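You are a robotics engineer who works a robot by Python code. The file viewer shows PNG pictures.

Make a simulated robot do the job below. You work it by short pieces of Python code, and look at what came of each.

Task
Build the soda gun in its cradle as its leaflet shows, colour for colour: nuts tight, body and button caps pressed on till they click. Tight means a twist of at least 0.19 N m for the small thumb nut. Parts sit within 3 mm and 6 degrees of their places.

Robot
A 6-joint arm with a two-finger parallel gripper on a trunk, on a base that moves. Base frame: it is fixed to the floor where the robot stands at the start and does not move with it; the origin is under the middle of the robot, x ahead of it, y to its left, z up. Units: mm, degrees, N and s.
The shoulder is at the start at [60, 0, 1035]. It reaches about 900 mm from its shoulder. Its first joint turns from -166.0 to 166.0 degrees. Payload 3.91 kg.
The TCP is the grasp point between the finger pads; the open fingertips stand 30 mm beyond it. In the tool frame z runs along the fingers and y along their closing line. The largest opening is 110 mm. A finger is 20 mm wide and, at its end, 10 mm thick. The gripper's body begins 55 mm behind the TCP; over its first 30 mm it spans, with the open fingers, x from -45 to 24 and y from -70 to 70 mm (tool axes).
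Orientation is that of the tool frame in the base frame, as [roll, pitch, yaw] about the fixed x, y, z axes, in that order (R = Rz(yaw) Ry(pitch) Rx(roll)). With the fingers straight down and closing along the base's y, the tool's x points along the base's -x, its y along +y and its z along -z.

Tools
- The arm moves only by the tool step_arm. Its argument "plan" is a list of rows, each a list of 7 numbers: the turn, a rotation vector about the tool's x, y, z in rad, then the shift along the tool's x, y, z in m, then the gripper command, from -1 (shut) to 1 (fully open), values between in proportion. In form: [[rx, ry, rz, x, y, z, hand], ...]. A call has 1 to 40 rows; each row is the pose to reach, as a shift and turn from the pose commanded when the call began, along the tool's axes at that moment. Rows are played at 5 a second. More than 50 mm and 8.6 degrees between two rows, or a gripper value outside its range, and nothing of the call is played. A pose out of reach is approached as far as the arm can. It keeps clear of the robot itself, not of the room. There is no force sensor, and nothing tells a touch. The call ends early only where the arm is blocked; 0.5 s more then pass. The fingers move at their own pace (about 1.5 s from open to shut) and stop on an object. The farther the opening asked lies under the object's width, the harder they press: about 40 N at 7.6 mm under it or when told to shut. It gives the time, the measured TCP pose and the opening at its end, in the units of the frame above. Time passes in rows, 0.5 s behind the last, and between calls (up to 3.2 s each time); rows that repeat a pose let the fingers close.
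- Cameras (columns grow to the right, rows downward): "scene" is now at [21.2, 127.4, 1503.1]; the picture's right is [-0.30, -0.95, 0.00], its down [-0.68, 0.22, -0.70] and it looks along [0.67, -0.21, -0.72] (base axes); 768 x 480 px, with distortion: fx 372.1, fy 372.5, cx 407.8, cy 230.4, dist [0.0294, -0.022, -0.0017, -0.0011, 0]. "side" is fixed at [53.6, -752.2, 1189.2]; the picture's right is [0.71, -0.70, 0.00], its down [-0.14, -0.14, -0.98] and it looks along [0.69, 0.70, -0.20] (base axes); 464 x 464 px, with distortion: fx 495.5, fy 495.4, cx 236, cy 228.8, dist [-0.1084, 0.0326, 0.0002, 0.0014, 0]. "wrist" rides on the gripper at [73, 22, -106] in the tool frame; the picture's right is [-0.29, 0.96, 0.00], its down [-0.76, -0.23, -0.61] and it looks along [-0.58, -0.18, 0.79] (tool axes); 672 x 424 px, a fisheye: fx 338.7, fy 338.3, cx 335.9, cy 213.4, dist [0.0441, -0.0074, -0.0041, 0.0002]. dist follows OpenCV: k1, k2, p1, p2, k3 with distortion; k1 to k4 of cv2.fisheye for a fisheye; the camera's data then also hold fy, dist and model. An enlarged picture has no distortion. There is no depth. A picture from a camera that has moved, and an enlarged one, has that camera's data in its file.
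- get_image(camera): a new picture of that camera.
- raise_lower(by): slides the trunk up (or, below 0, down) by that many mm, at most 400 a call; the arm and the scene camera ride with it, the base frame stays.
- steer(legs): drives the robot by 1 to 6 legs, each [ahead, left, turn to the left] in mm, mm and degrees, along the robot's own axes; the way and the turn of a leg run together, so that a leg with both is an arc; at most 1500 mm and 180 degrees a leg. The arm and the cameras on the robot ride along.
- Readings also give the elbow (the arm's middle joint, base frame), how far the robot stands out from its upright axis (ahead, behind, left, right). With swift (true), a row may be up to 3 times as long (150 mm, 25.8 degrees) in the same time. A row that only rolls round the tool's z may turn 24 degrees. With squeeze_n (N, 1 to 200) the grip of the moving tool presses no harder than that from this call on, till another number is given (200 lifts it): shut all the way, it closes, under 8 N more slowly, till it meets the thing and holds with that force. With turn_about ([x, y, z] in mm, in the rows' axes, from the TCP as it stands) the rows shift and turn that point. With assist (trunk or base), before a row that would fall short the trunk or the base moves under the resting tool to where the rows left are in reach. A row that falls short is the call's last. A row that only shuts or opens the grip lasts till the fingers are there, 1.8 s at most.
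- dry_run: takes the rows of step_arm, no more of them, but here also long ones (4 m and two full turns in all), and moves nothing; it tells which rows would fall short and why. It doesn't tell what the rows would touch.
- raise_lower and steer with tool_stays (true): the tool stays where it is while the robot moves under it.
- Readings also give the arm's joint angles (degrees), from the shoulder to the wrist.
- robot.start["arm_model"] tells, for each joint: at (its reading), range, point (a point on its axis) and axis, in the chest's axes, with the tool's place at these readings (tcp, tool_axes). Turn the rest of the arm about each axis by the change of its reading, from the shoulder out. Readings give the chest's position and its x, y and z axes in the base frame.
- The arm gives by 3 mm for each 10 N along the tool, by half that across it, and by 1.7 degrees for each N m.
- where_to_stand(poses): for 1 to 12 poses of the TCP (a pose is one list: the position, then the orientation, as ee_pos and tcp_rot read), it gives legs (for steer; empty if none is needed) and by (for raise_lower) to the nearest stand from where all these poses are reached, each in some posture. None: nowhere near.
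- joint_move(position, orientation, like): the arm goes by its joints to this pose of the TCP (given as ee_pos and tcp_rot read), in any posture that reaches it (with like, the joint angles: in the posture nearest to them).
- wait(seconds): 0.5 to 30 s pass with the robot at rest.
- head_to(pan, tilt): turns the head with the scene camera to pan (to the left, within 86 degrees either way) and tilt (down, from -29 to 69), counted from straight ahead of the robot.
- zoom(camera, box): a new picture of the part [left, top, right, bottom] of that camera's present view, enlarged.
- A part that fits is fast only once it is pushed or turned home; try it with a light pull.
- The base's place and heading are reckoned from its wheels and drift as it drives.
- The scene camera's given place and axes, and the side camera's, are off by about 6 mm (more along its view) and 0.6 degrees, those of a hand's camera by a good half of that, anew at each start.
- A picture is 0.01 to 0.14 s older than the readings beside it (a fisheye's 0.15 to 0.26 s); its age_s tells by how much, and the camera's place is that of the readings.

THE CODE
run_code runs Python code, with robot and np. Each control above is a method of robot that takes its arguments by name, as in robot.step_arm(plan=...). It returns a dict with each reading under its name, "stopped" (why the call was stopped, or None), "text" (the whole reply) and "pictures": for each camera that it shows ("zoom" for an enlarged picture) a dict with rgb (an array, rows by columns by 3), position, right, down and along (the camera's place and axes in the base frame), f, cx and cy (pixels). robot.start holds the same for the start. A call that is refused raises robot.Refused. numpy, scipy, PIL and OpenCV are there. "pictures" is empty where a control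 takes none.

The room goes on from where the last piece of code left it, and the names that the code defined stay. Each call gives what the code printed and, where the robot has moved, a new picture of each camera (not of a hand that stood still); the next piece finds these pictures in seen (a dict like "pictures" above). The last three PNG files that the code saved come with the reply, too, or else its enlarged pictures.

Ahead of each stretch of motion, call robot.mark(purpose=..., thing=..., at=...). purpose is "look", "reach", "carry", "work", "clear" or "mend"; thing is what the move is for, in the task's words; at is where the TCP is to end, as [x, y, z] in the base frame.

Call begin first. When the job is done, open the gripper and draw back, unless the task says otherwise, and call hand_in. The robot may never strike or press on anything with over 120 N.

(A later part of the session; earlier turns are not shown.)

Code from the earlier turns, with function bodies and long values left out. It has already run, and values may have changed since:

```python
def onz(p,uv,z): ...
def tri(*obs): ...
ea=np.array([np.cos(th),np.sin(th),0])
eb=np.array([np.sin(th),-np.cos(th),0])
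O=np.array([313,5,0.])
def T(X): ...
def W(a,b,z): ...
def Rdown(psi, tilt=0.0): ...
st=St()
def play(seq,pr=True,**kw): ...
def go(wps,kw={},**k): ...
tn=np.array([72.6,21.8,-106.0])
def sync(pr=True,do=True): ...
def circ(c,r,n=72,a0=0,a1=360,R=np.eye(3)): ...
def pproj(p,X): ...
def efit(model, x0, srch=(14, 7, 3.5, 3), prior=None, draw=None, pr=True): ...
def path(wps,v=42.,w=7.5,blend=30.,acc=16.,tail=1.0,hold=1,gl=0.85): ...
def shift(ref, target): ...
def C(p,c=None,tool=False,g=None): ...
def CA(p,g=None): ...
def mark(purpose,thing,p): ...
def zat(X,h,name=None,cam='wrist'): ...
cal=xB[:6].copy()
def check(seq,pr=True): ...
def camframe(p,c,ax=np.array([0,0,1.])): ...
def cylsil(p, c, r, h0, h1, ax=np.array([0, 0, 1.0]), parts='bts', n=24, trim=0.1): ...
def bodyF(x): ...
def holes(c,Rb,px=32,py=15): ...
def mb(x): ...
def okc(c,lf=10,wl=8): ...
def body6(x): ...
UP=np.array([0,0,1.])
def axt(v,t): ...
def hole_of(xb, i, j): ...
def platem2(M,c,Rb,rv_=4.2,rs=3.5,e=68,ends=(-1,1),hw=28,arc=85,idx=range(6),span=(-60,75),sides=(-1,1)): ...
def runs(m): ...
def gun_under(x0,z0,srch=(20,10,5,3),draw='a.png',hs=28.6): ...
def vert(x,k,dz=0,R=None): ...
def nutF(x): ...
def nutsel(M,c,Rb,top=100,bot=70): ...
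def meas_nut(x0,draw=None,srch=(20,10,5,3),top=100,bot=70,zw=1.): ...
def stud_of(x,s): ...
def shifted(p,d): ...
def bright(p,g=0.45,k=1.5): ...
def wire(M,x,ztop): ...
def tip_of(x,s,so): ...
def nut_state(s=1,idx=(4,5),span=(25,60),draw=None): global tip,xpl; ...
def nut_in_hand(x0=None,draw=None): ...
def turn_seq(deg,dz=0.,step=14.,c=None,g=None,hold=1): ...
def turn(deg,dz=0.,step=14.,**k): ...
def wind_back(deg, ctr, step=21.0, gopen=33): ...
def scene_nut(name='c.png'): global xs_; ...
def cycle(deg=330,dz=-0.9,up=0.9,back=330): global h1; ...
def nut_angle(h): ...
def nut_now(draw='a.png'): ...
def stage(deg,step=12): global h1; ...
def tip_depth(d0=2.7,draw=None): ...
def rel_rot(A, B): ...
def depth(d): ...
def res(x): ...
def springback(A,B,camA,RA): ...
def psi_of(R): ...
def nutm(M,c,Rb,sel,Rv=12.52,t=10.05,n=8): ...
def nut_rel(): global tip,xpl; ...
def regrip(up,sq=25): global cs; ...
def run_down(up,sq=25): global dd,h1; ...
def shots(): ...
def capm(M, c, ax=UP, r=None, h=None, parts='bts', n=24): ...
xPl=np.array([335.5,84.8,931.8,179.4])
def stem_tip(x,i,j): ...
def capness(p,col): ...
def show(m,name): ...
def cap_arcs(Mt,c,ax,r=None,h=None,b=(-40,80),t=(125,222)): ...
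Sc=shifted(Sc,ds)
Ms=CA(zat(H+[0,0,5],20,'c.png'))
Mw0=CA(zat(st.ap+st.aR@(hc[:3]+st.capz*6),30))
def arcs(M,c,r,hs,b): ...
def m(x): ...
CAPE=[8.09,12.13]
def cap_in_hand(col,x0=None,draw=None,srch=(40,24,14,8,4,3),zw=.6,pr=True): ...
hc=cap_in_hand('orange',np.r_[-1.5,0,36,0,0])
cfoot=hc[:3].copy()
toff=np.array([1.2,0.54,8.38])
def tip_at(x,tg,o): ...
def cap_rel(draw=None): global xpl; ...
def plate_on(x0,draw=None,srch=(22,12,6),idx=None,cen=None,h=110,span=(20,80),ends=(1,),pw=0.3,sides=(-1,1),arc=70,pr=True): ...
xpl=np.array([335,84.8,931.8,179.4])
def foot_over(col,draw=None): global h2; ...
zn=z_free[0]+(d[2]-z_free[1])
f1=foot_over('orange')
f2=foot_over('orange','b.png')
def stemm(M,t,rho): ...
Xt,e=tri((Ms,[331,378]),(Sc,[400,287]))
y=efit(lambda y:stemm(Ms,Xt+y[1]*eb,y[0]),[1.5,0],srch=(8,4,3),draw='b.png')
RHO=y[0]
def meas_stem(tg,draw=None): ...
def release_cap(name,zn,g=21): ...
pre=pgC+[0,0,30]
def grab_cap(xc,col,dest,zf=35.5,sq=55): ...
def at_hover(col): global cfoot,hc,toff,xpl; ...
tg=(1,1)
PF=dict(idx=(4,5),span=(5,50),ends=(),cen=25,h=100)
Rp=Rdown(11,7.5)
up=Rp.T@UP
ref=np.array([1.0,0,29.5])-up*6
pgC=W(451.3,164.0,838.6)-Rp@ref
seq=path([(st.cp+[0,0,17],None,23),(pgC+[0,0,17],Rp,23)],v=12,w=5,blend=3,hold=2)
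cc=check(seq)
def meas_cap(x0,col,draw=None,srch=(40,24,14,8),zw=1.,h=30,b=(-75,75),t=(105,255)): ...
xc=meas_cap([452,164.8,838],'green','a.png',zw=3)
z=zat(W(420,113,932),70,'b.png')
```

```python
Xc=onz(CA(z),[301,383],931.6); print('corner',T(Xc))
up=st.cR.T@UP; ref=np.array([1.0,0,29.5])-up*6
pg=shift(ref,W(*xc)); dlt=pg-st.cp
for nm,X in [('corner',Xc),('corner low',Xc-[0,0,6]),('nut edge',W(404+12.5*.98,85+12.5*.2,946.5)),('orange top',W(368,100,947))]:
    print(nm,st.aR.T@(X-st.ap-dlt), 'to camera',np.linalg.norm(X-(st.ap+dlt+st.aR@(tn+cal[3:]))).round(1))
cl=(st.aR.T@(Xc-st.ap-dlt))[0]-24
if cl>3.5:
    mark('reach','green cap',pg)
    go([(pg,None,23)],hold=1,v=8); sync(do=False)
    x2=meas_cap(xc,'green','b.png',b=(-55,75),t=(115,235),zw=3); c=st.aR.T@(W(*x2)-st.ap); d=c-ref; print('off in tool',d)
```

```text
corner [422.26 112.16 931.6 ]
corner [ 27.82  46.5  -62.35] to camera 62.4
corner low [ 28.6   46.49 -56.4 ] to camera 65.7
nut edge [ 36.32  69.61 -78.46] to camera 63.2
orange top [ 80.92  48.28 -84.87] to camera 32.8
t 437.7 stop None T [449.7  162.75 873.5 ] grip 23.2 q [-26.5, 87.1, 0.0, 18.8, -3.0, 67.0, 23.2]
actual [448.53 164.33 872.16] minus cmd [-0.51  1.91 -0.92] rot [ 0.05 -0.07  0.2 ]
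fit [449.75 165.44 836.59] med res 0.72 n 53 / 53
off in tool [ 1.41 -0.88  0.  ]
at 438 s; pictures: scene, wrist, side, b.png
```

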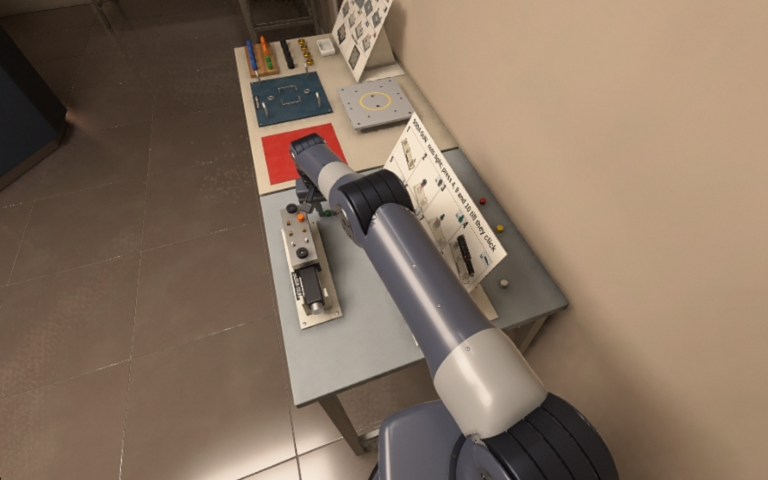

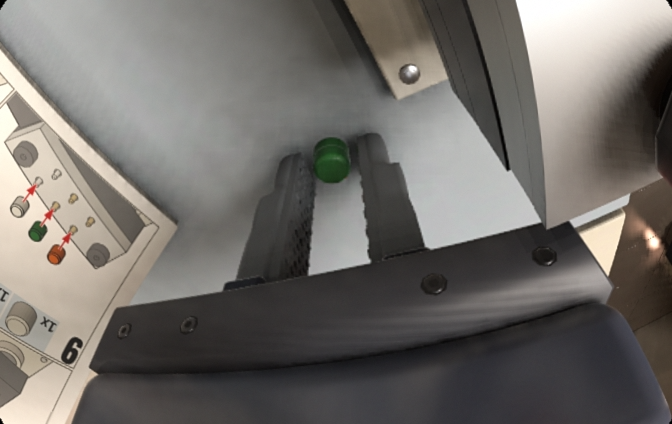

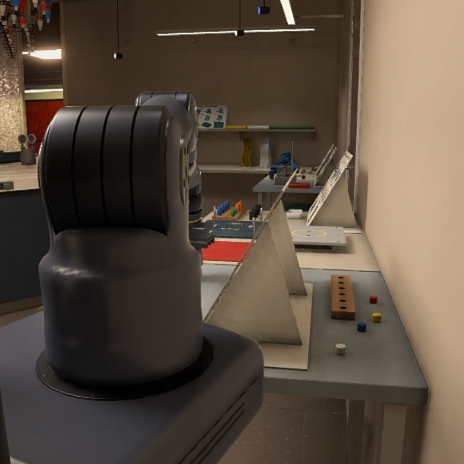

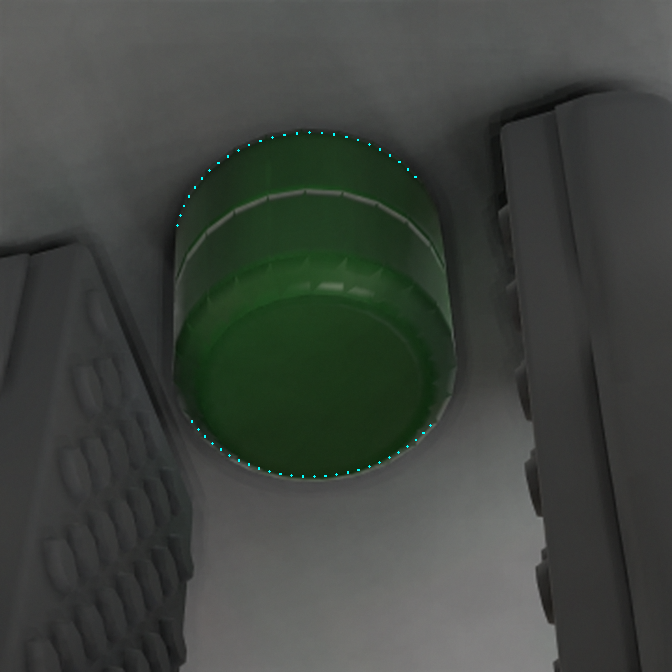

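```python
# size of the cap's outline for plain picture edges, from the orange cap's hover picture
Mo=C(Mw0,tool=True); Mo.pop('_g',None)
yo=efit(lambda y:cap_arcs(Mo,np.array([y[0],y[1],36.37]),np.array([0,0,-1.]),8.09*y[2],12.13*y[2]),[-1.57,-.39,1],srch=(4,3,2)); KRAW=yo[2]
def cap_in_hand(col,x0=None,draw=None,srch=(40,24,14,8,4),zw=.6,pr=True):
    x0=np.r_[st.capc,0,0] if x0 is None else x0; up=st.capz
    Mr=C(zat(st.ap+st.aR@(x0[:3]+up*6),30),tool=True); Mt=capness(Mr,col)
    m=lambda x:cap_arcs(Mt,x[:3],axt(up,x[3:5]),*CAPE)
    pri=lambda x:[x[3]*4,(x[4]-x0[4])*3,(x[1]+.3)*3,(x[2]-x0[2])*zw]
    y=efit(lambda y:m(np.r_[x0[0]+y[0],x0[1]+y[1],x0[2:]])[1:],[0,0],srch=srch,prior=lambda y:[(x0[1]+y[1]+.3)*3],pr=False)
    x=efit(m,np.r_[x0[0]+y[0],x0[1]+y[1],x0[2:]],srch=(16,8,4,3),prior=pri,pr=pr)
    m=lambda x:cap_arcs(Mr,x[:3],axt(up,x[3:5]),CAPE[0]*KRAW,CAPE[1]*KRAW)
    x=efit(m,x,srch=(5,3,3),prior=pri,pr=pr)
    if draw: show(m(x),draw)
    return x
p=st.cp+st.cR[:,1]*d[1]*0.9
st.capz=st.aR.T@UP; st.capc=c*[1,0,1]
play([(p,st.cR,23),(p,st.cR,0)],squeeze_n=55); mark('carry','green cap',hole_of(xPl,*tg)+[0,0,37])
Rp=Rdown(0,7.5); hov=stem_tip(xPl,*tg)+[0,0,20]-Rp@st.capc
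seq=path([(st.cp+[0,0,80],None,None),(W(425,160,1003),Rp,None),(hov+[0,0,8],Rp,None),(hov,Rp,None)],hold=2,blend=12); cc=check(seq)
print([T(s[0]).round() for s in seq])
if okc(cc):
    play(seq); at_hover('green')
```

```text
fit [-1.56 -0.24  1.  ] med res 0.49 n 52 / 52
t 438.4 stop None T [449.97 164.13 872.7 ] grip 14.4 q [-26.4, 87.4, 0.0, 18.1, -3.0, 67.5, 23.1]
rows 13 leaf (66, 'tip', 0) wall 271 max joint step 10.5 ik err 0.0 min|q5| 58.0 min q3 19.0 end [-34.  57.   0.  58.  -3.  58.  21.]
[array([449., 163., 881.]), array([449., 163., 903.]), array([449., 163., 941.]), array([438., 162., 976.]), array([ 418.,  155., 1003.]), array([ 385.,  133., 1003.]), array([ 357.,  115., 1003.]), array([ 340.,  104., 1003.]), array([ 334.,  100., 1000.]), array([334., 100., 997.]), array([334., 100., 996.]), array([334., 100., 996.]), array([334., 100., 996.])]
t 441.1 stop None T [333.28 100.88 994.7 ] grip 14.4 q [-34.4, 57.3, 0.0, 58.4, -2.8, 57.1, 20.4]
actual [332.88  99.73 994.11] minus cmd [-1.32 -0.07 -1.55] rot [ 0.11 -0.02  0.3 ]
fit [ 2.79 -0.59 36.49  0.03 -0.06] med res 0.38 n 56 / 56
fit [ 3.21 -0.29 35.67 -0.03  0.07] med res 0.4 n 56 / 56
fit [334.81  84.61 931.57 179.12] med res 0.15 n 121 / 121
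fit [0.45 0.55] med res 0.62 n 32 / 32
foot-tip [-1.15 -0.21 18.37] cap axis [0. 0. 1.]
at 441 s; pictures: scene, wrist, side, a.png, b.png, c.png
```

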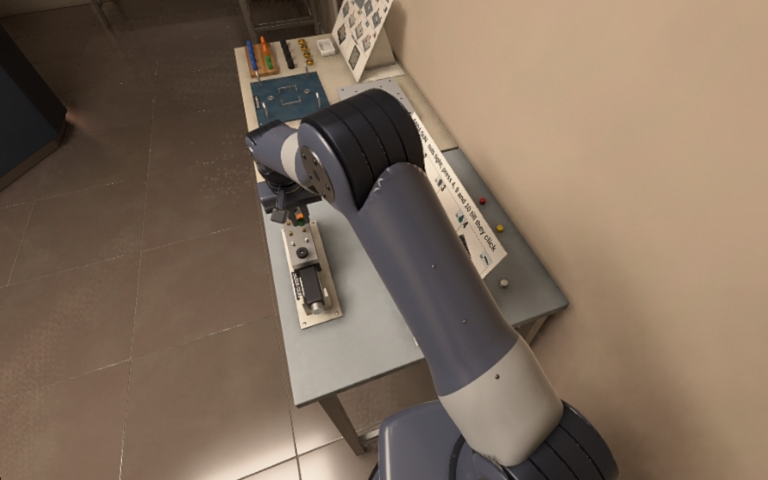

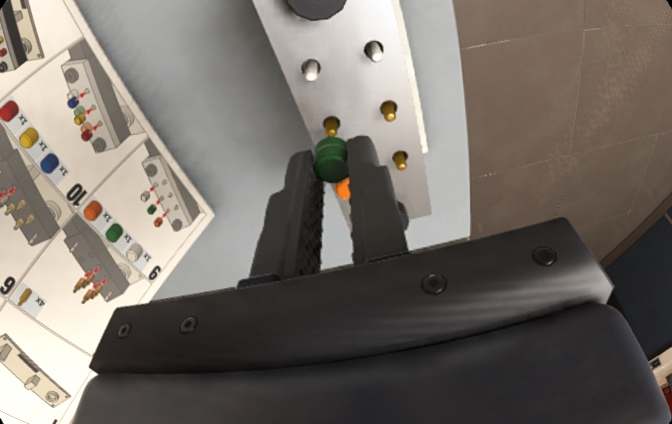

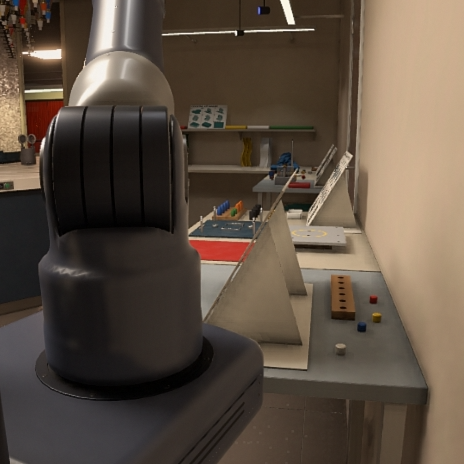

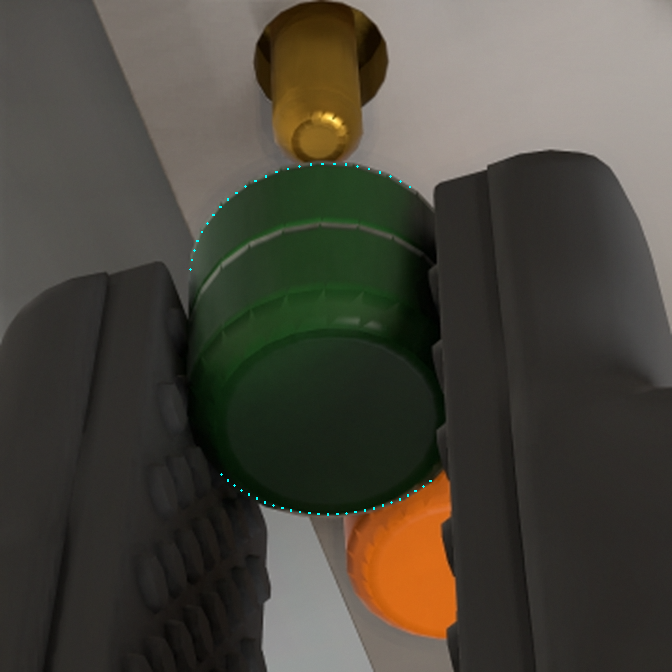

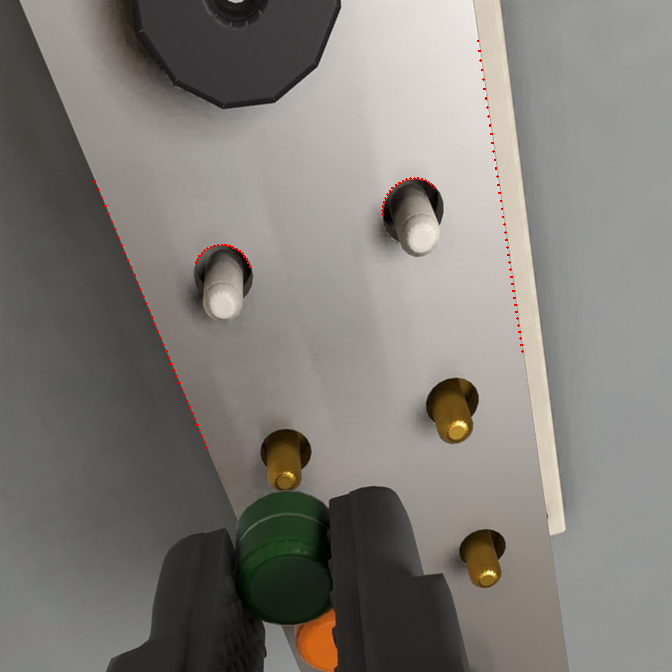

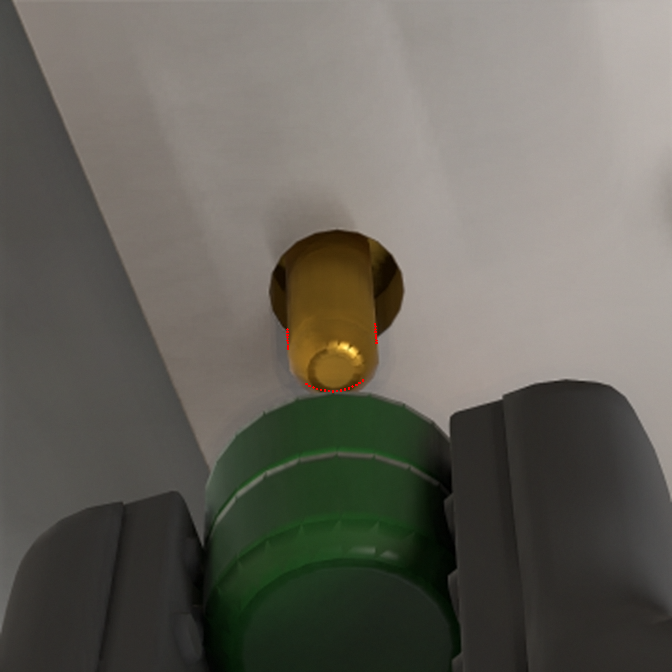

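```python
def set_on(col):
    global d
    go([(shift(cfoot,tip_at(xpl,tg,toff)+[0,0,2.6]),None,None)],v=10,hold=2); d=cap_rel()
    if np.hypot(d[0],d[1])>3.5 or abs(d[2]-2.6)>2: print('odd'); return False
    if np.hypot(d[0],d[1])>1.3:
        go([(st.cp-d[0]*.8*ea-d[1]*.8*eb-[0,0,d[2]-1.8],None,None)],v=3,hold=2); d=cap_rel()
        if np.hypot(d[0],d[1])>1.3: print('still off'); return False
    p0=st.cp-d[0]*.75*ea-d[1]*.75*eb-[0,0,max(d[2]-1.2,0.2)]; p1=p0.copy(); p1[2]=st.cp[2]-d[2]-4.0
    go([(p0,None,None),(p1,None,None)],v=3,blend=.3,hold=1)
    f=foot_over(col,'b.png'); d=cap_rel(); 
    if f>6.0: print('NOT ON'); return False
    return True
def press_pull(col,exc=11.):
    global zn,f1,f2
    zn=st.cp[2]-(6.6+d[2]); p=st.cp.copy(); p[2]=zn-exc; mark('work',col+' cap',np.r_[p[:2],zn])
    go([(p,None,None)],v=3.5,hold=1); f1=foot_over(col,'a.png')
    if f1>2.7 or f1<0.7: print('ODD DEPTH'); return False
    p[2]=zn+4.3; go([(p,None,None)],v=6,hold=2); f2=foot_over(col,'b.png')
    print('rose by',round(f2-f1,2)); return f2-f1<2.0
ok=set_on('green') and press_pull('green'); print(ok)
Zs=zat(tip_at(xpl,tg,toff)+[0,0,4],14,'c.png',cam='scene')
```

```text
t 442.4 stop None T [336.41 101.79 980.2 ] grip 14.4 q [-34.2, 58.9, 0.0, 58.2, -2.8, 55.7, 20.3]
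actual [335.39 102.43 978.76] minus cmd [ 0.04  2.42 -1.13] rot [0.14 0.09 0.18]
fit [335.03  86.85 930.87 179.22] med res 0.21 n 121 / 121
foot-tip [1.23 0.23 3.73]
t 443.5 stop None T [334.33 101.83 971.5 ] grip 14.4 q [-34.1, 59.4, 0.0, 58.6, -2.8, 54.7, 20.3]
actual [335.65 103.23 971.63] minus cmd [ 1.23  3.4  -0.54] rot [0.08 0.05 0.24]
fit [336.15  86.75 931.76 179.1 ] med res 0.36 n 121 / 121
foot-tip [ 0.32  1.17 -4.29]
cap foot over plate 3.87 slip in pads -0.21 plate z - hand offset 932.3
actual [335.65 103.23 971.63] minus cmd [ 1.23  3.4  -0.54] rot [0.08 0.05 0.24]
fit [336.16  86.75 931.7  179.08] med res 0.36 n 121 / 121
foot-tip [ 0.31  1.17 -4.24]
t 444.8 stop None T [336.19 101.04 970.  ] grip 14.4 q [-34.2, 60.0, 0.0, 58.1, -2.9, 54.3, 20.4]
actual [336.94 101.47 969.05] minus cmd [ 2.52  1.64 10.24] rot [0.19 0.42 0.3 ]
fit [336.3   86.15 931.88 179.03] med res 0.31 n 121 / 121
foot-tip [ 1.68 -0.07 -6.99]
cap foot over plate 1.18 slip in pads -0.22 plate z - hand offset 921.6
t 446.1 stop None T [333.19 101.55 973.8 ] grip 14.4 q [-34.2, 59.1, 0.0, 58.9, -2.9, 54.8, 20.4]
actual [333.9  101.77 974.66] minus cmd [-0.52  1.94  0.56] rot [0.11 0.08 0.21]
fit [334.96  85.36 933.94 179.  ] med res 0.35 n 121 / 121
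foot-tip [-0.25  1.08 -3.44]
cap foot over plate 4.71 slip in pads -0.22 plate z - hand offset 933.4
rose by 3.54
False
at 446 s; pictures: scene, wrist, side, a.png, b.png, c.png
```

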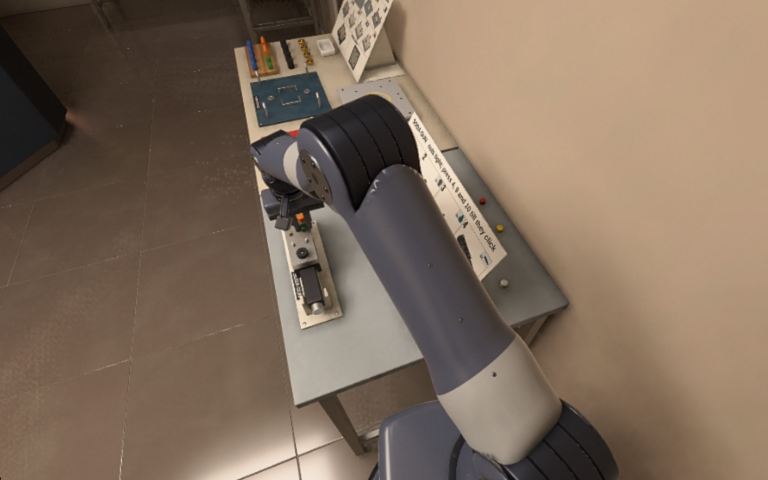

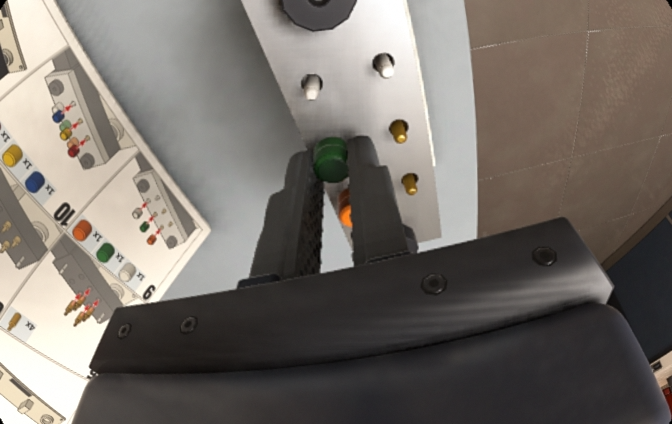

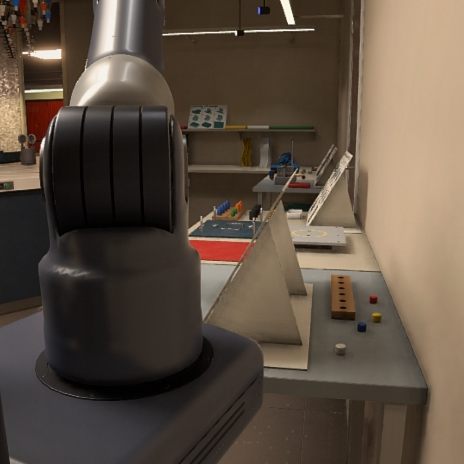

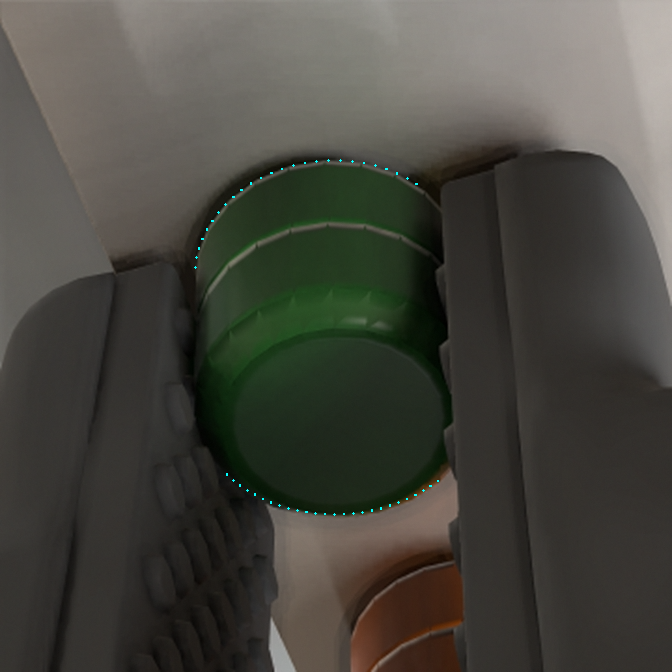

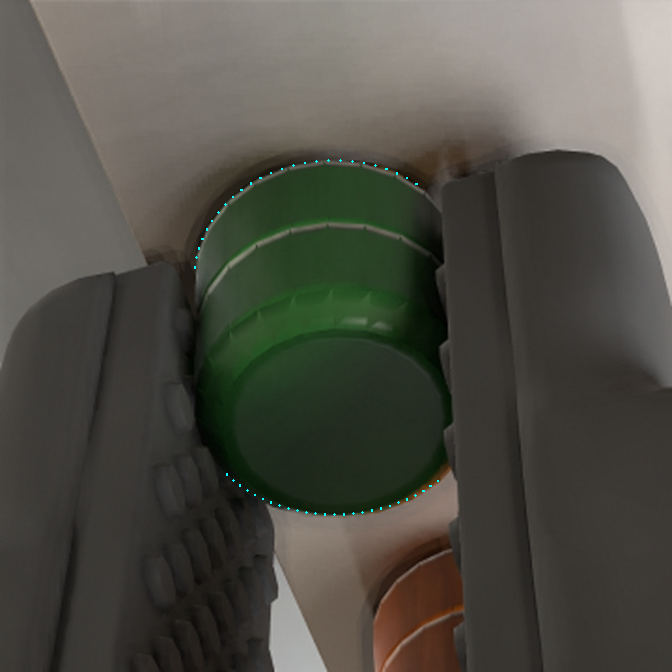

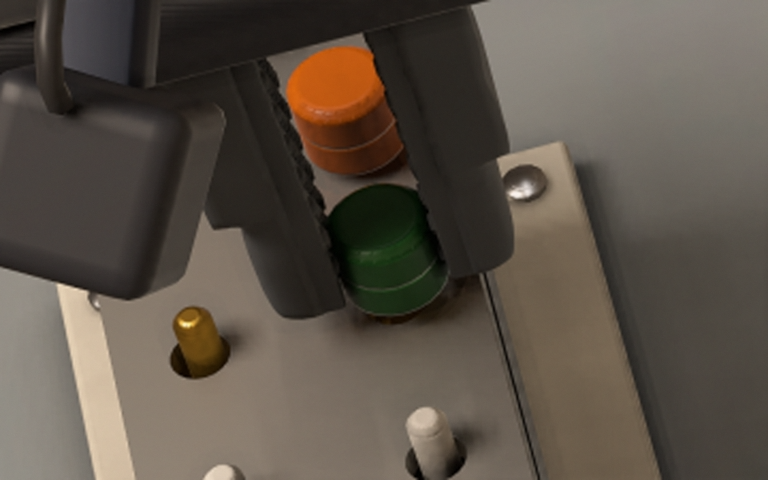

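```python
mark('mend','green cap',st.cp+[0,0,20])
go([(st.cp-0.6*eb+[0,0,4],None,None),(st.cp-0.6*eb+[0,0,24],None,None)],v=8,blend=1,hold=2)
st.capc=hc[:3].copy(); at_hover('green')
c,Rb=bodyF(xpl); M=CA(zat(c+Rb[:,0]*15,115))
x6=efit(lambda x:platem2(M,*body6(x),4.4,3.6,67.97,ends=(),hw=27.96,arc=70,idx=(2,3,4,5),span=(-5,55)),np.r_[xpl,0,0],srch=(5,3,2),draw='b.png')
```

```text
t 447.6 stop None T [335.19 101.45 998.  ] grip 14.4 q [-34.3, 57.2, 0.0, 58.1, -2.8, 57.5, 20.3]
actual [334.39 100.7  997.41] minus cmd [-0.03  1.47 -0.69] rot [-0.    0.08  0.23]
fit [ 2.81 -0.58 36.42  0.08 -0.05] med res 0.46 n 56 / 56
fit [ 3.42 -0.17 35.25 -0.08 -0.04] med res 0.47 n 56 / 56
fit [334.66  85.08 932.08 179.11] med res 0.09 n 121 / 121
fit [1.23 0.36] med res 0.66 n 32 / 32
foot-tip [-0.47  0.43 21.56] cap axis [-0.  0.  1.]
fit [334.57  84.98 932.64 178.94  -0.43   0.58] med res 0.11 n 158 / 160
at 448 s; pictures: scene, wrist, side, a.png, c.png, b.png
```

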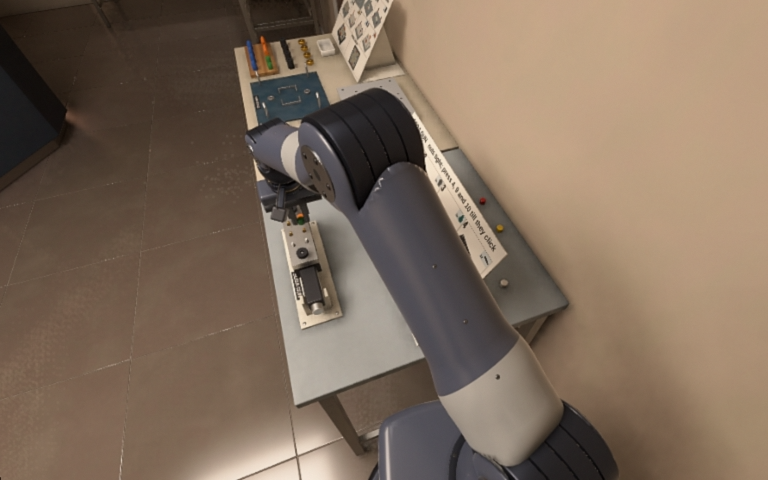

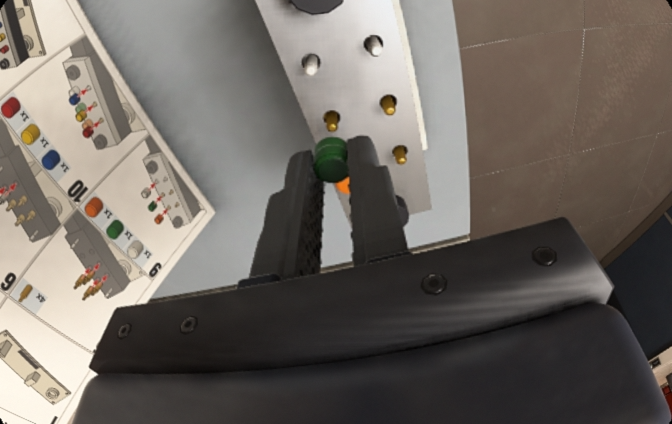

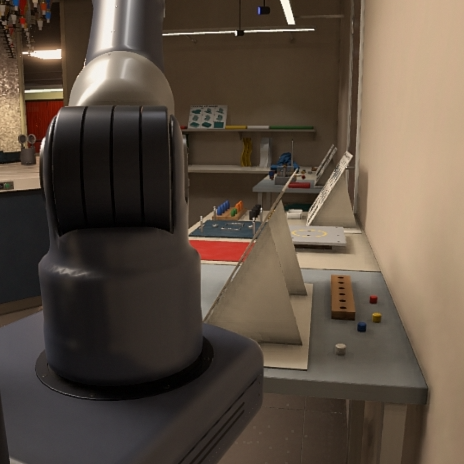

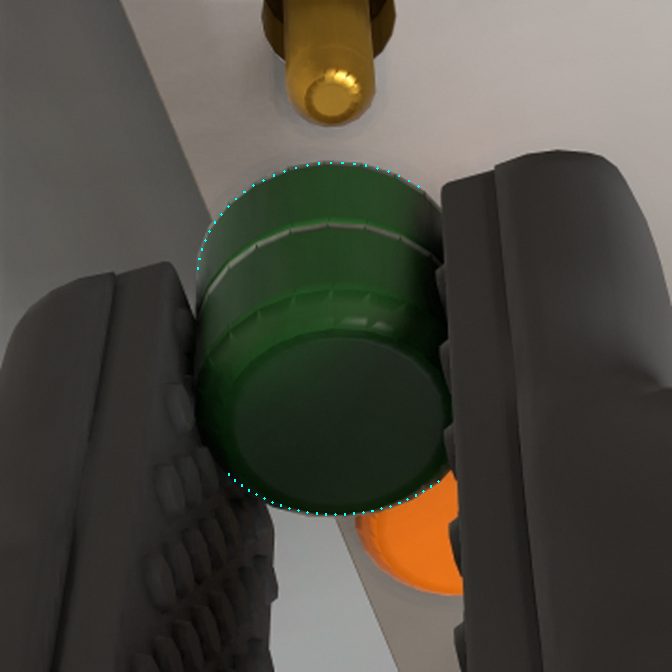

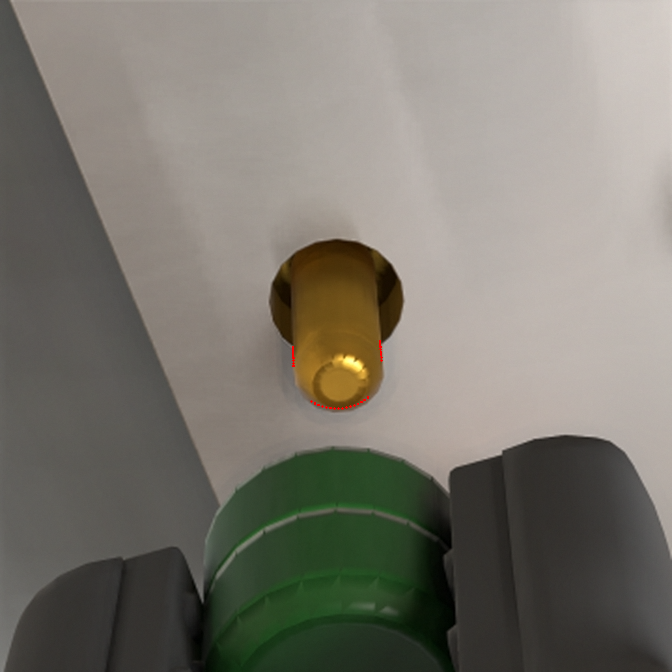

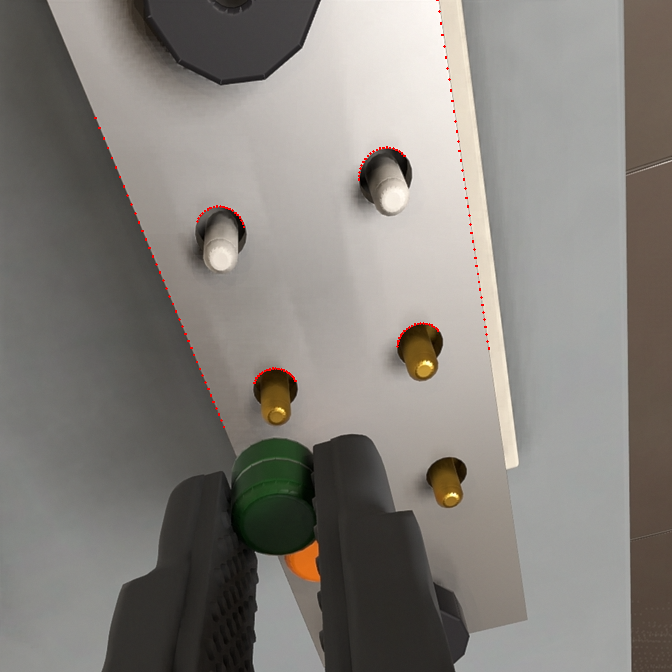

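```python
AX0=np.array([0.55,0.45])      # the valve's upright place against the plate's hole
def centre_on(col,want=np.array([-0.25,0]),tol=0.55):
    global d
    e=d[:2]+toff[:2]-AX0-want; print('off the valve axis',e)
    if np.hypot(*e)>tol:
        go([(st.cp-e[0]*.8*ea-e[1]*.8*eb-[0,0,0.6],None,None)],v=2,hold=1); d=cap_rel(); print('off the valve axis',d[:2]+toff[:2]-AX0)
def press_pull(col,exc=12.,comp=1.3):
    global zn,f1,f2
    zn=st.cp[2]-(6.7+d[2]); p0=st.cp.copy(); p0[2]=zn; p=p0-comp*ea-[0,0,exc]; mark('work',col+' cap',p0)
    go([(p0,None,None),(p,None,None)],v=3,blend=.3,hold=1); f1=foot_over(col,'a.png'); dd_=cap_rel(); print('off the valve axis',dd_[:2]+toff[:2]-AX0)
    if f1>2.7 or f1<0.6: print('ODD DEPTH'); return False
    go([(p0,None,None),(p0+[0,0,4.3],None,None)],v=6,blend=.3,hold=2); f2=foot_over(col,'b.png')
    print('rose by',round(f2-f1,2)); return f2-f1<2.0
PF=dict(idx=(4,5),span=(15,55),ends=(),cen=28,h=100)
mark('carry','green cap',hole_of(xpl,*tg)+[0,0,37])
ok=set_on('green')
if ok:
    centre_on('green'); ok=press_pull('green')
print(ok)
Zs=zat(tip_at(xpl,tg,toff)+[0,0,4],14,'c.png',cam='scene')
```

```text
t 448.9 stop None T [335.7  100.34 978.  ] grip 14.4 q [-34.3, 58.9, 0.0, 58.4, -2.8, 55.5, 20.4]
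actual [334.52 100.87 978.64] minus cmd [-0.37  2.07 -0.51] rot [0.04 0.05 0.22]
fit [334.33  85.53 932.3  179.12] med res 0.14 n 120 / 121
foot-tip [-0.04  0.12  2.56]
t 449.9 stop None T [334.8  101.31 970.5 ] grip 14.4 q [-34.3, 59.7, 0.0, 58.2, -2.9, 54.9, 20.5]
actual [335.53 100.55 970.43] minus cmd [ 0.62  1.84 -2.16] rot [ 0.06 -0.02  0.28]
fit [335.03  85.99 930.58 179.06] med res 0.14 n 121 / 121
foot-tip [ 0.22 -0.67 -3.93]
cap foot over plate 4.29 slip in pads -0.16 plate z - hand offset 932.7
actual [335.53 100.55 970.43] minus cmd [ 0.62  1.84 -2.16] rot [ 0.06 -0.02  0.28]
fit [335.04  86.02 930.48 179.07] med res 0.11 n 121 / 121
foot-tip [ 0.21 -0.71 -3.83]
off the valve axis [ 1.14 -0.8 ]
t 450.6 stop None T [335.08 101.61 971.5 ] grip 14.4 q [-34.3, 59.5, 0.0, 58.5, -2.9, 54.7, 20.5]
actual [334.55 101.22 971.04] minus cmd [ 0.55  1.88 -0.94] rot [ 0.05 -0.01  0.21]
fit [334.45  85.51 932.04 179.1 ] med res 0.15 n 121 / 121
foot-tip [-0.17  0.49 -4.78]
off the valve axis [0.51 0.4 ]
t 452.2 stop None T [334.67 100.61 969.2 ] grip 14.4 q [-34.4, 59.6, 0.0, 59.0, -3.2, 53.5, 20.8]
actual [334.51 100.62 968.98] minus cmd [ 1.81  1.28 10.92] rot [0.2  0.78 0.24]
fit [334.84  85.32 931.67 179.1 ] med res 0.14 n 121 / 121
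foot-tip [-0.11 -0.01 -6.44]
cap foot over plate 1.78 slip in pads -0.17 plate z - hand offset 920.7
actual [334.51 100.62 968.98] minus cmd [ 1.81  1.28 10.92] rot [0.2  0.78 0.24]
fit [334.84  85.32 931.67 179.1 ] med res 0.12 n 121 / 121
foot-tip [-0.11 -0.01 -6.44]
off the valve axis [ 0.57 -0.1 ]
t 453.7 stop None T [335.99 102.23 974.4 ] grip 14.4 q [-34.1, 59.3, 0.0, 58.5, -2.8, 55.0, 20.2]
actual [335.8  102.18 974.88] minus cmd [1.79 2.83 0.52] rot [0.15 0.04 0.22]
fit [335.37  85.26 934.85 179.09] med res 0.15 n 121 / 121
foot-tip [ 0.19  1.63 -3.74]
cap foot over plate 4.46 slip in pads -0.18 plate z - hand offset 934.3
rose by 2.68
False
at 454 s; pictures: scene, wrist, side, a.png, b.png, c.png
```

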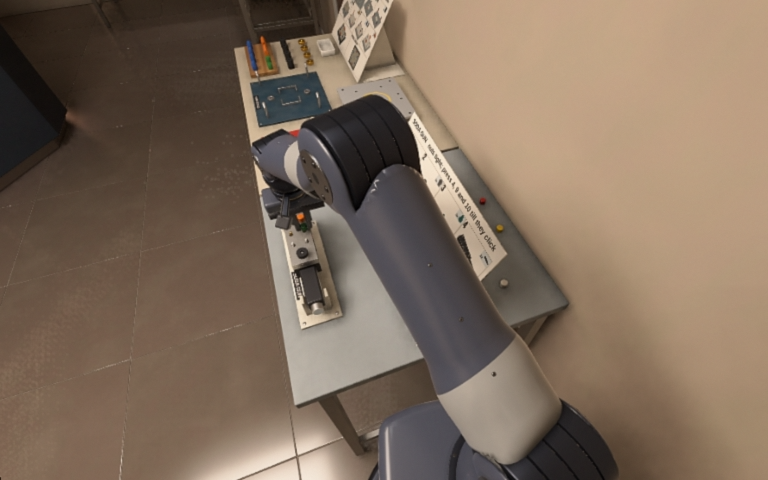

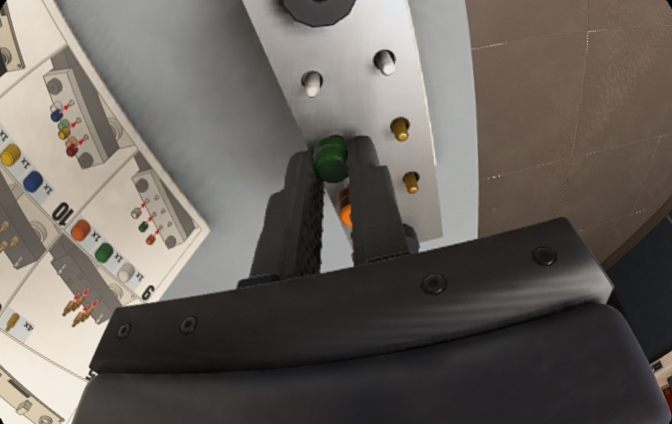

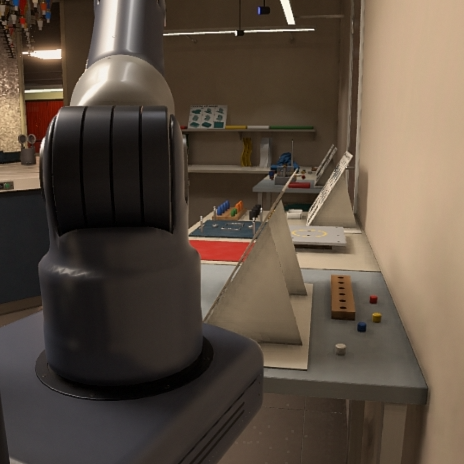

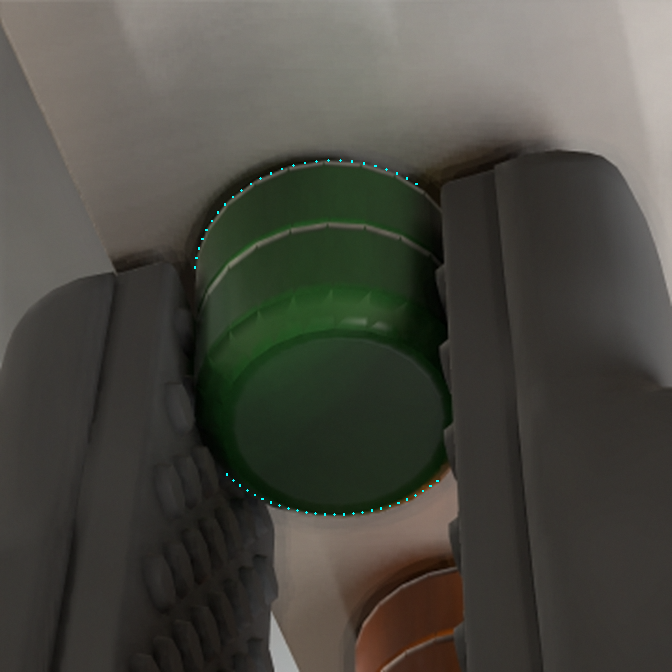

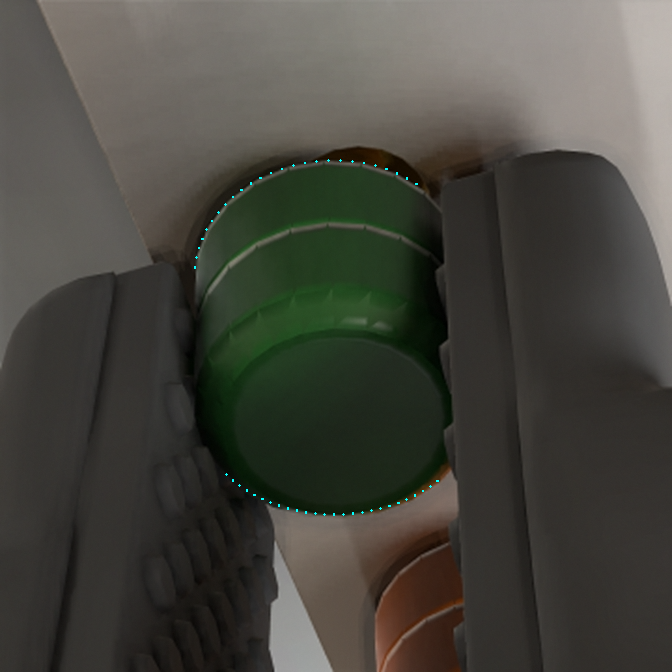

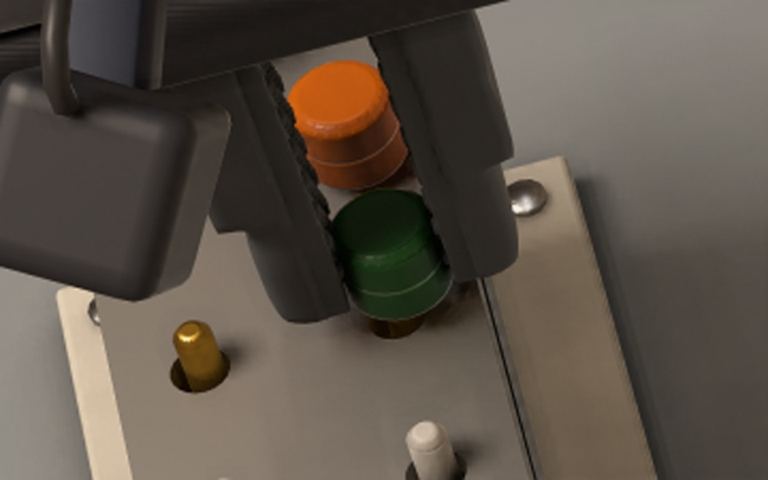

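```python
c,Rb=bodyF(xpl); M=CA(zat(c+Rb[:,0]*15,115))
x6=efit(lambda x:platem2(M,*body6(x),4.4,3.6,67.97,ends=(),hw=27.96,arc=70,idx=(4,5),span=(5,60))+platem2(M,*body6(x),4.4,3.6,67.97,ends=(),hw=None,arc=70,idx=[i for i in (0,1,2,3) if (holes(c,Rb)[i]-c)@eb<0]),np.r_[xpl,0,0],srch=(8,5,3,2),draw='b.png')
c6,R6=body6(x6); print('normal',T(O+R6[:,2])-T(O))
Zfix=lambda name=None: zat(W(336,85,925),45,name,cam='scene')
Z1=Zfix('c.png')
S_=CA(Z1); print(pproj(S_,[hole_of([335.3,85,931.7,179.3],i,j) for i,j in((1,-1),(2,-1),(2,1))]).round(1))
```

```text
fit [335.3   85.21 935.2  178.98  -0.57   0.22] med res 0.17 n 157 / 160
normal [-0.    0.01  1.  ]
[[342.8 238.9]
 [355.4 296.1]
 [427.5 276. ]]
at 454 s; pictures: b.png, c.png
```

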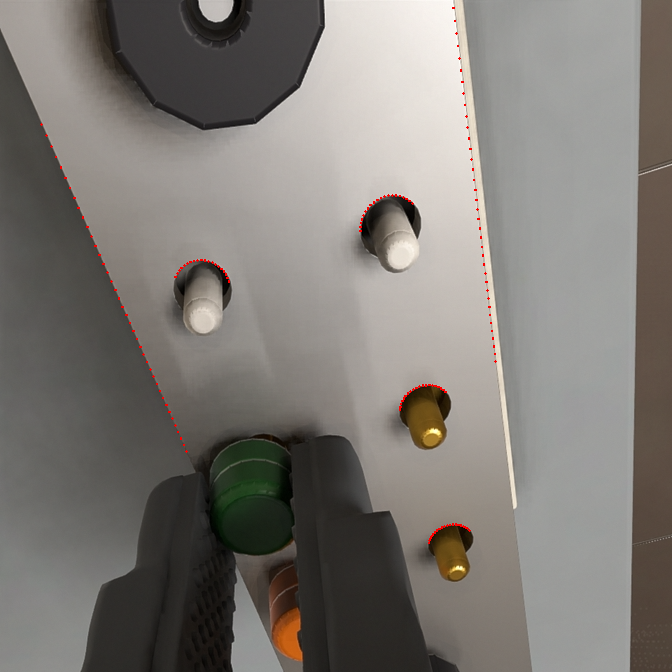

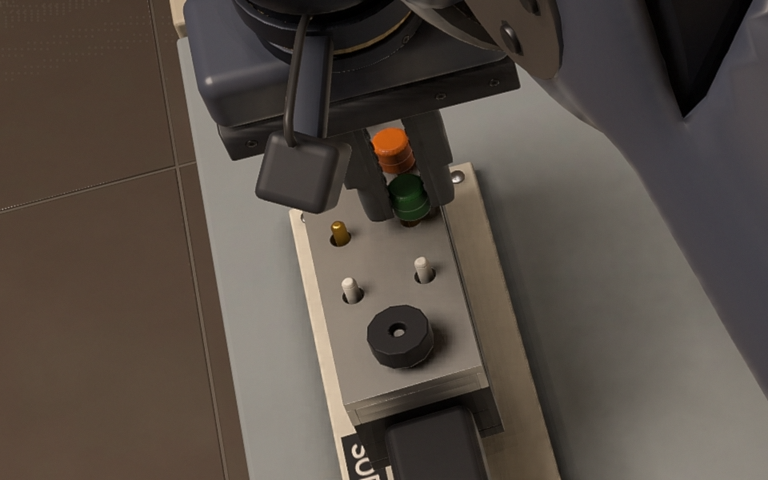

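```python
mark('mend','green cap',st.cp+[0,0,6])
go([(st.cp-0.7*eb+[0,0,6.5],None,None)],v=5,hold=2)
xpl=np.array([335,85.3,931.8,179.1]); toff=np.array([1.0,0.6,8.38]); d=cap_rel('a.png')
Zs=zat(tip_at(xpl,tg,toff)+[0,0,4],14,'c.png',cam='scene')
```

```text
t 454.8 stop None T [335.06 100.03 980.8 ] grip 14.4 q [-34.3, 58.6, 0.0, 58.5, -2.8, 55.7, 20.4]
actual [333.76 101.02 981.29] minus cmd [-0.25  2.38  0.43] rot [ 0.08 -0.04  0.22]
fit [334.2   85.52 932.63 179.13] med res 0.12 n 120 / 121
foot-tip [-0.49  0.03  4.89]
at 455 s; pictures: scene, wrist, side, a.png, c.png
```

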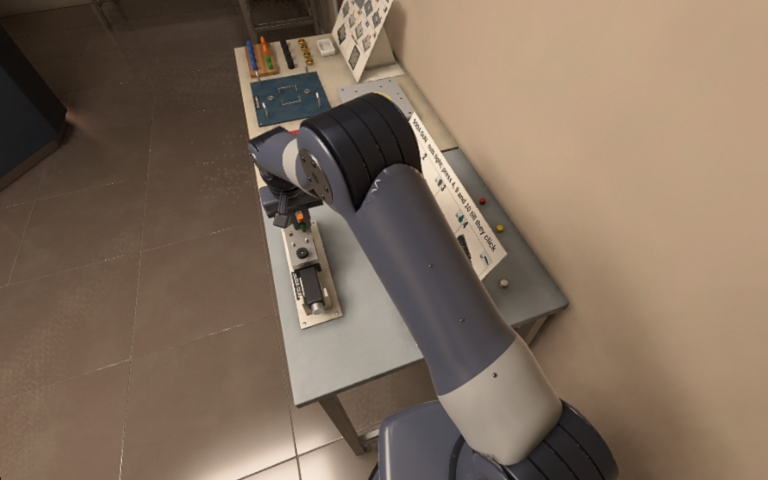

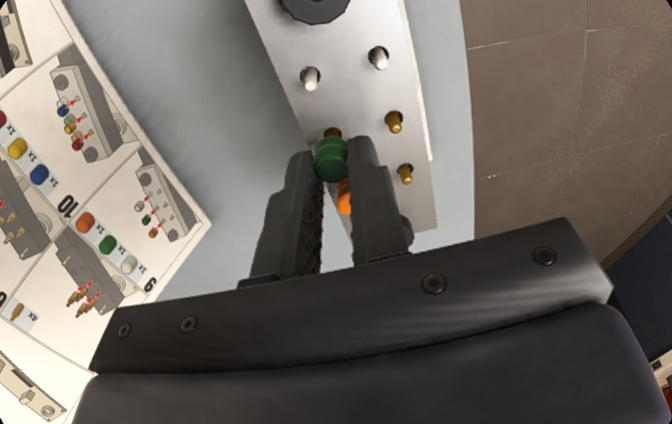

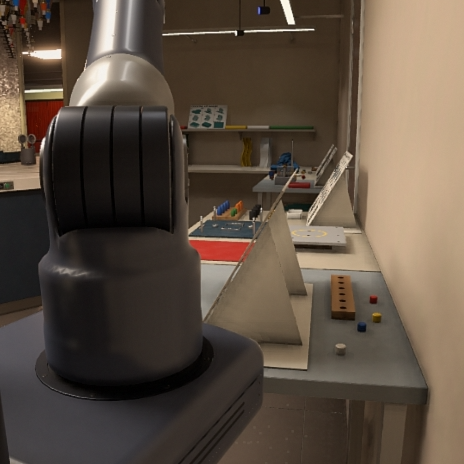

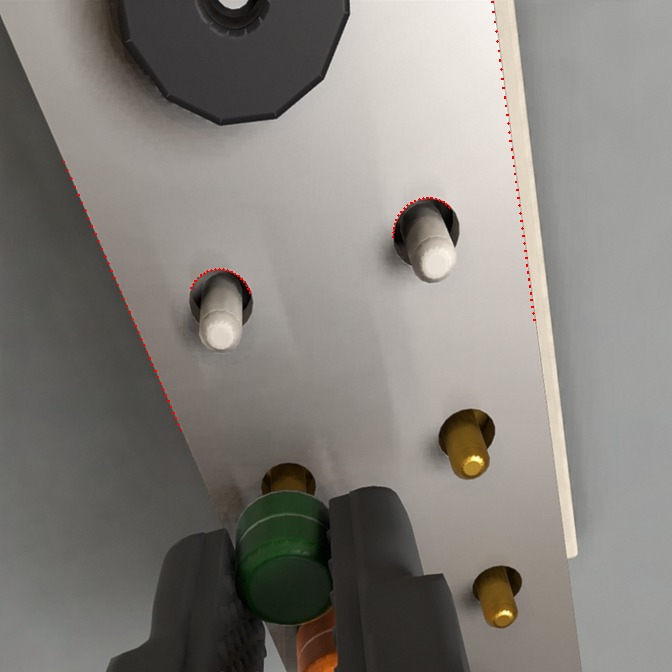

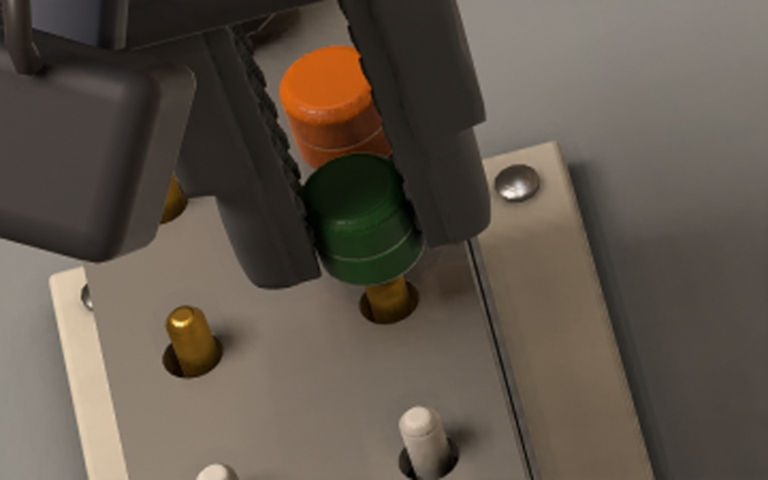

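```python
def press_pull(col,exc=11.,comp=1.2,pull=2.1):
    global zn,f1,f2
    zn=st.cp[2]-(6.55+d[2]); p0=st.cp.copy(); p0[2]=zn; p=p0-comp*ea-[0,0,exc]; mark('work',col+' cap',p0)
    go([(p0,None,None),(p,None,None)],v=3,blend=.3,hold=1); f1=foot_over(col,'a.png'); za=st.ap[2]
    if f1>2.7 or f1<0.6: print('ODD DEPTH'); return False
    go([(p0,None,None),(p0+[0,0,pull],None,None)],v=6,blend=.3,hold=2); f2=foot_over(col,'b.png')
    print('rose by',round(f2-f1,2),'hand by reading',round(st.ap[2]-za,2)); return f2-f1<1.7
def insert_cap(col):
    global d
    p0=st.cp-d[0]*.75*ea-d[1]*.75*eb-[0,0,max(d[2]-1.2,0.2)]; p1=p0.copy(); p1[2]=st.cp[2]-d[2]-4.0
    go([(p0,None,None),(p1,None,None)],v=3,blend=.3,hold=1)
    f=foot_over(col,'b.png'); d=cap_rel()
    return f<6.0
mark('carry','green cap',hole_of(xpl,*tg)+[0,0,37])
d=d+[0.2,0.2,0]
ok=insert_cap('green')
if ok:
    centre_on('green',tol=0.9); ok=press_pull('green')
print(ok)
Zs=zat(tip_at(xpl,tg,toff)+[0,0,4],14,'c.png',cam='scene')
```

```text
t 455.9 stop None T [333.8  101.36 971.6 ] grip 14.4 q [-34.4, 59.4, 0.0, 58.8, -2.9, 54.6, 20.6]
actual [333.83 100.45 969.76] minus cmd [-0.39  1.97 -2.21] rot [0.07 0.   0.28]
fit [334.91  85.29 929.74 179.06] med res 0.18 n 121 / 121
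foot-tip [-1.12 -0.31 -3.75]
cap foot over plate 4.47 slip in pads -0.16 plate z - hand offset 931.9
actual [333.83 100.45 969.76] minus cmd [-0.39  1.97 -2.21] rot [0.07 0.   0.28]
fit [334.91  85.3  929.67 179.06] med res 0.17 n 121 / 121
foot-tip [-1.13 -0.32 -3.69]
off the valve axis [-0.43 -0.17]
t 457.4 stop None T [335.78 100.04 967.9 ] grip 14.4 q [-34.4, 59.8, 0.0, 58.6, -3.1, 53.8, 20.7]
actual [334.47  99.47 968.17] minus cmd [ 1.45  1.   10.06] rot [0.18 0.63 0.23]
fit [334.36  84.69 930.87 179.09] med res 0.15 n 121 / 121
foot-tip [ 0.47 -0.76 -6.46]
cap foot over plate 1.79 slip in pads -0.14 plate z - hand offset 920.8
t 458.7 stop None T [336.11 100.62 971.1 ] grip 14.4 q [-34.4, 59.6, 0.0, 58.5, -3.0, 54.6, 20.7]
actual [335.1   99.52 970.94] minus cmd [ 0.88  1.04 -0.26] rot [0.04 0.05 0.19]
fit [334.85  84.74 933.02 179.14] med res 0.14 n 121 / 121
foot-tip [ 0.27 -0.68 -5.85]
cap foot over plate 2.39 slip in pads -0.13 plate z - hand offset 933.3
rose by 0.61 hand by reading 2.77
True
at 459 s; pictures: scene, wrist, side, a.png, b.png, c.png
```

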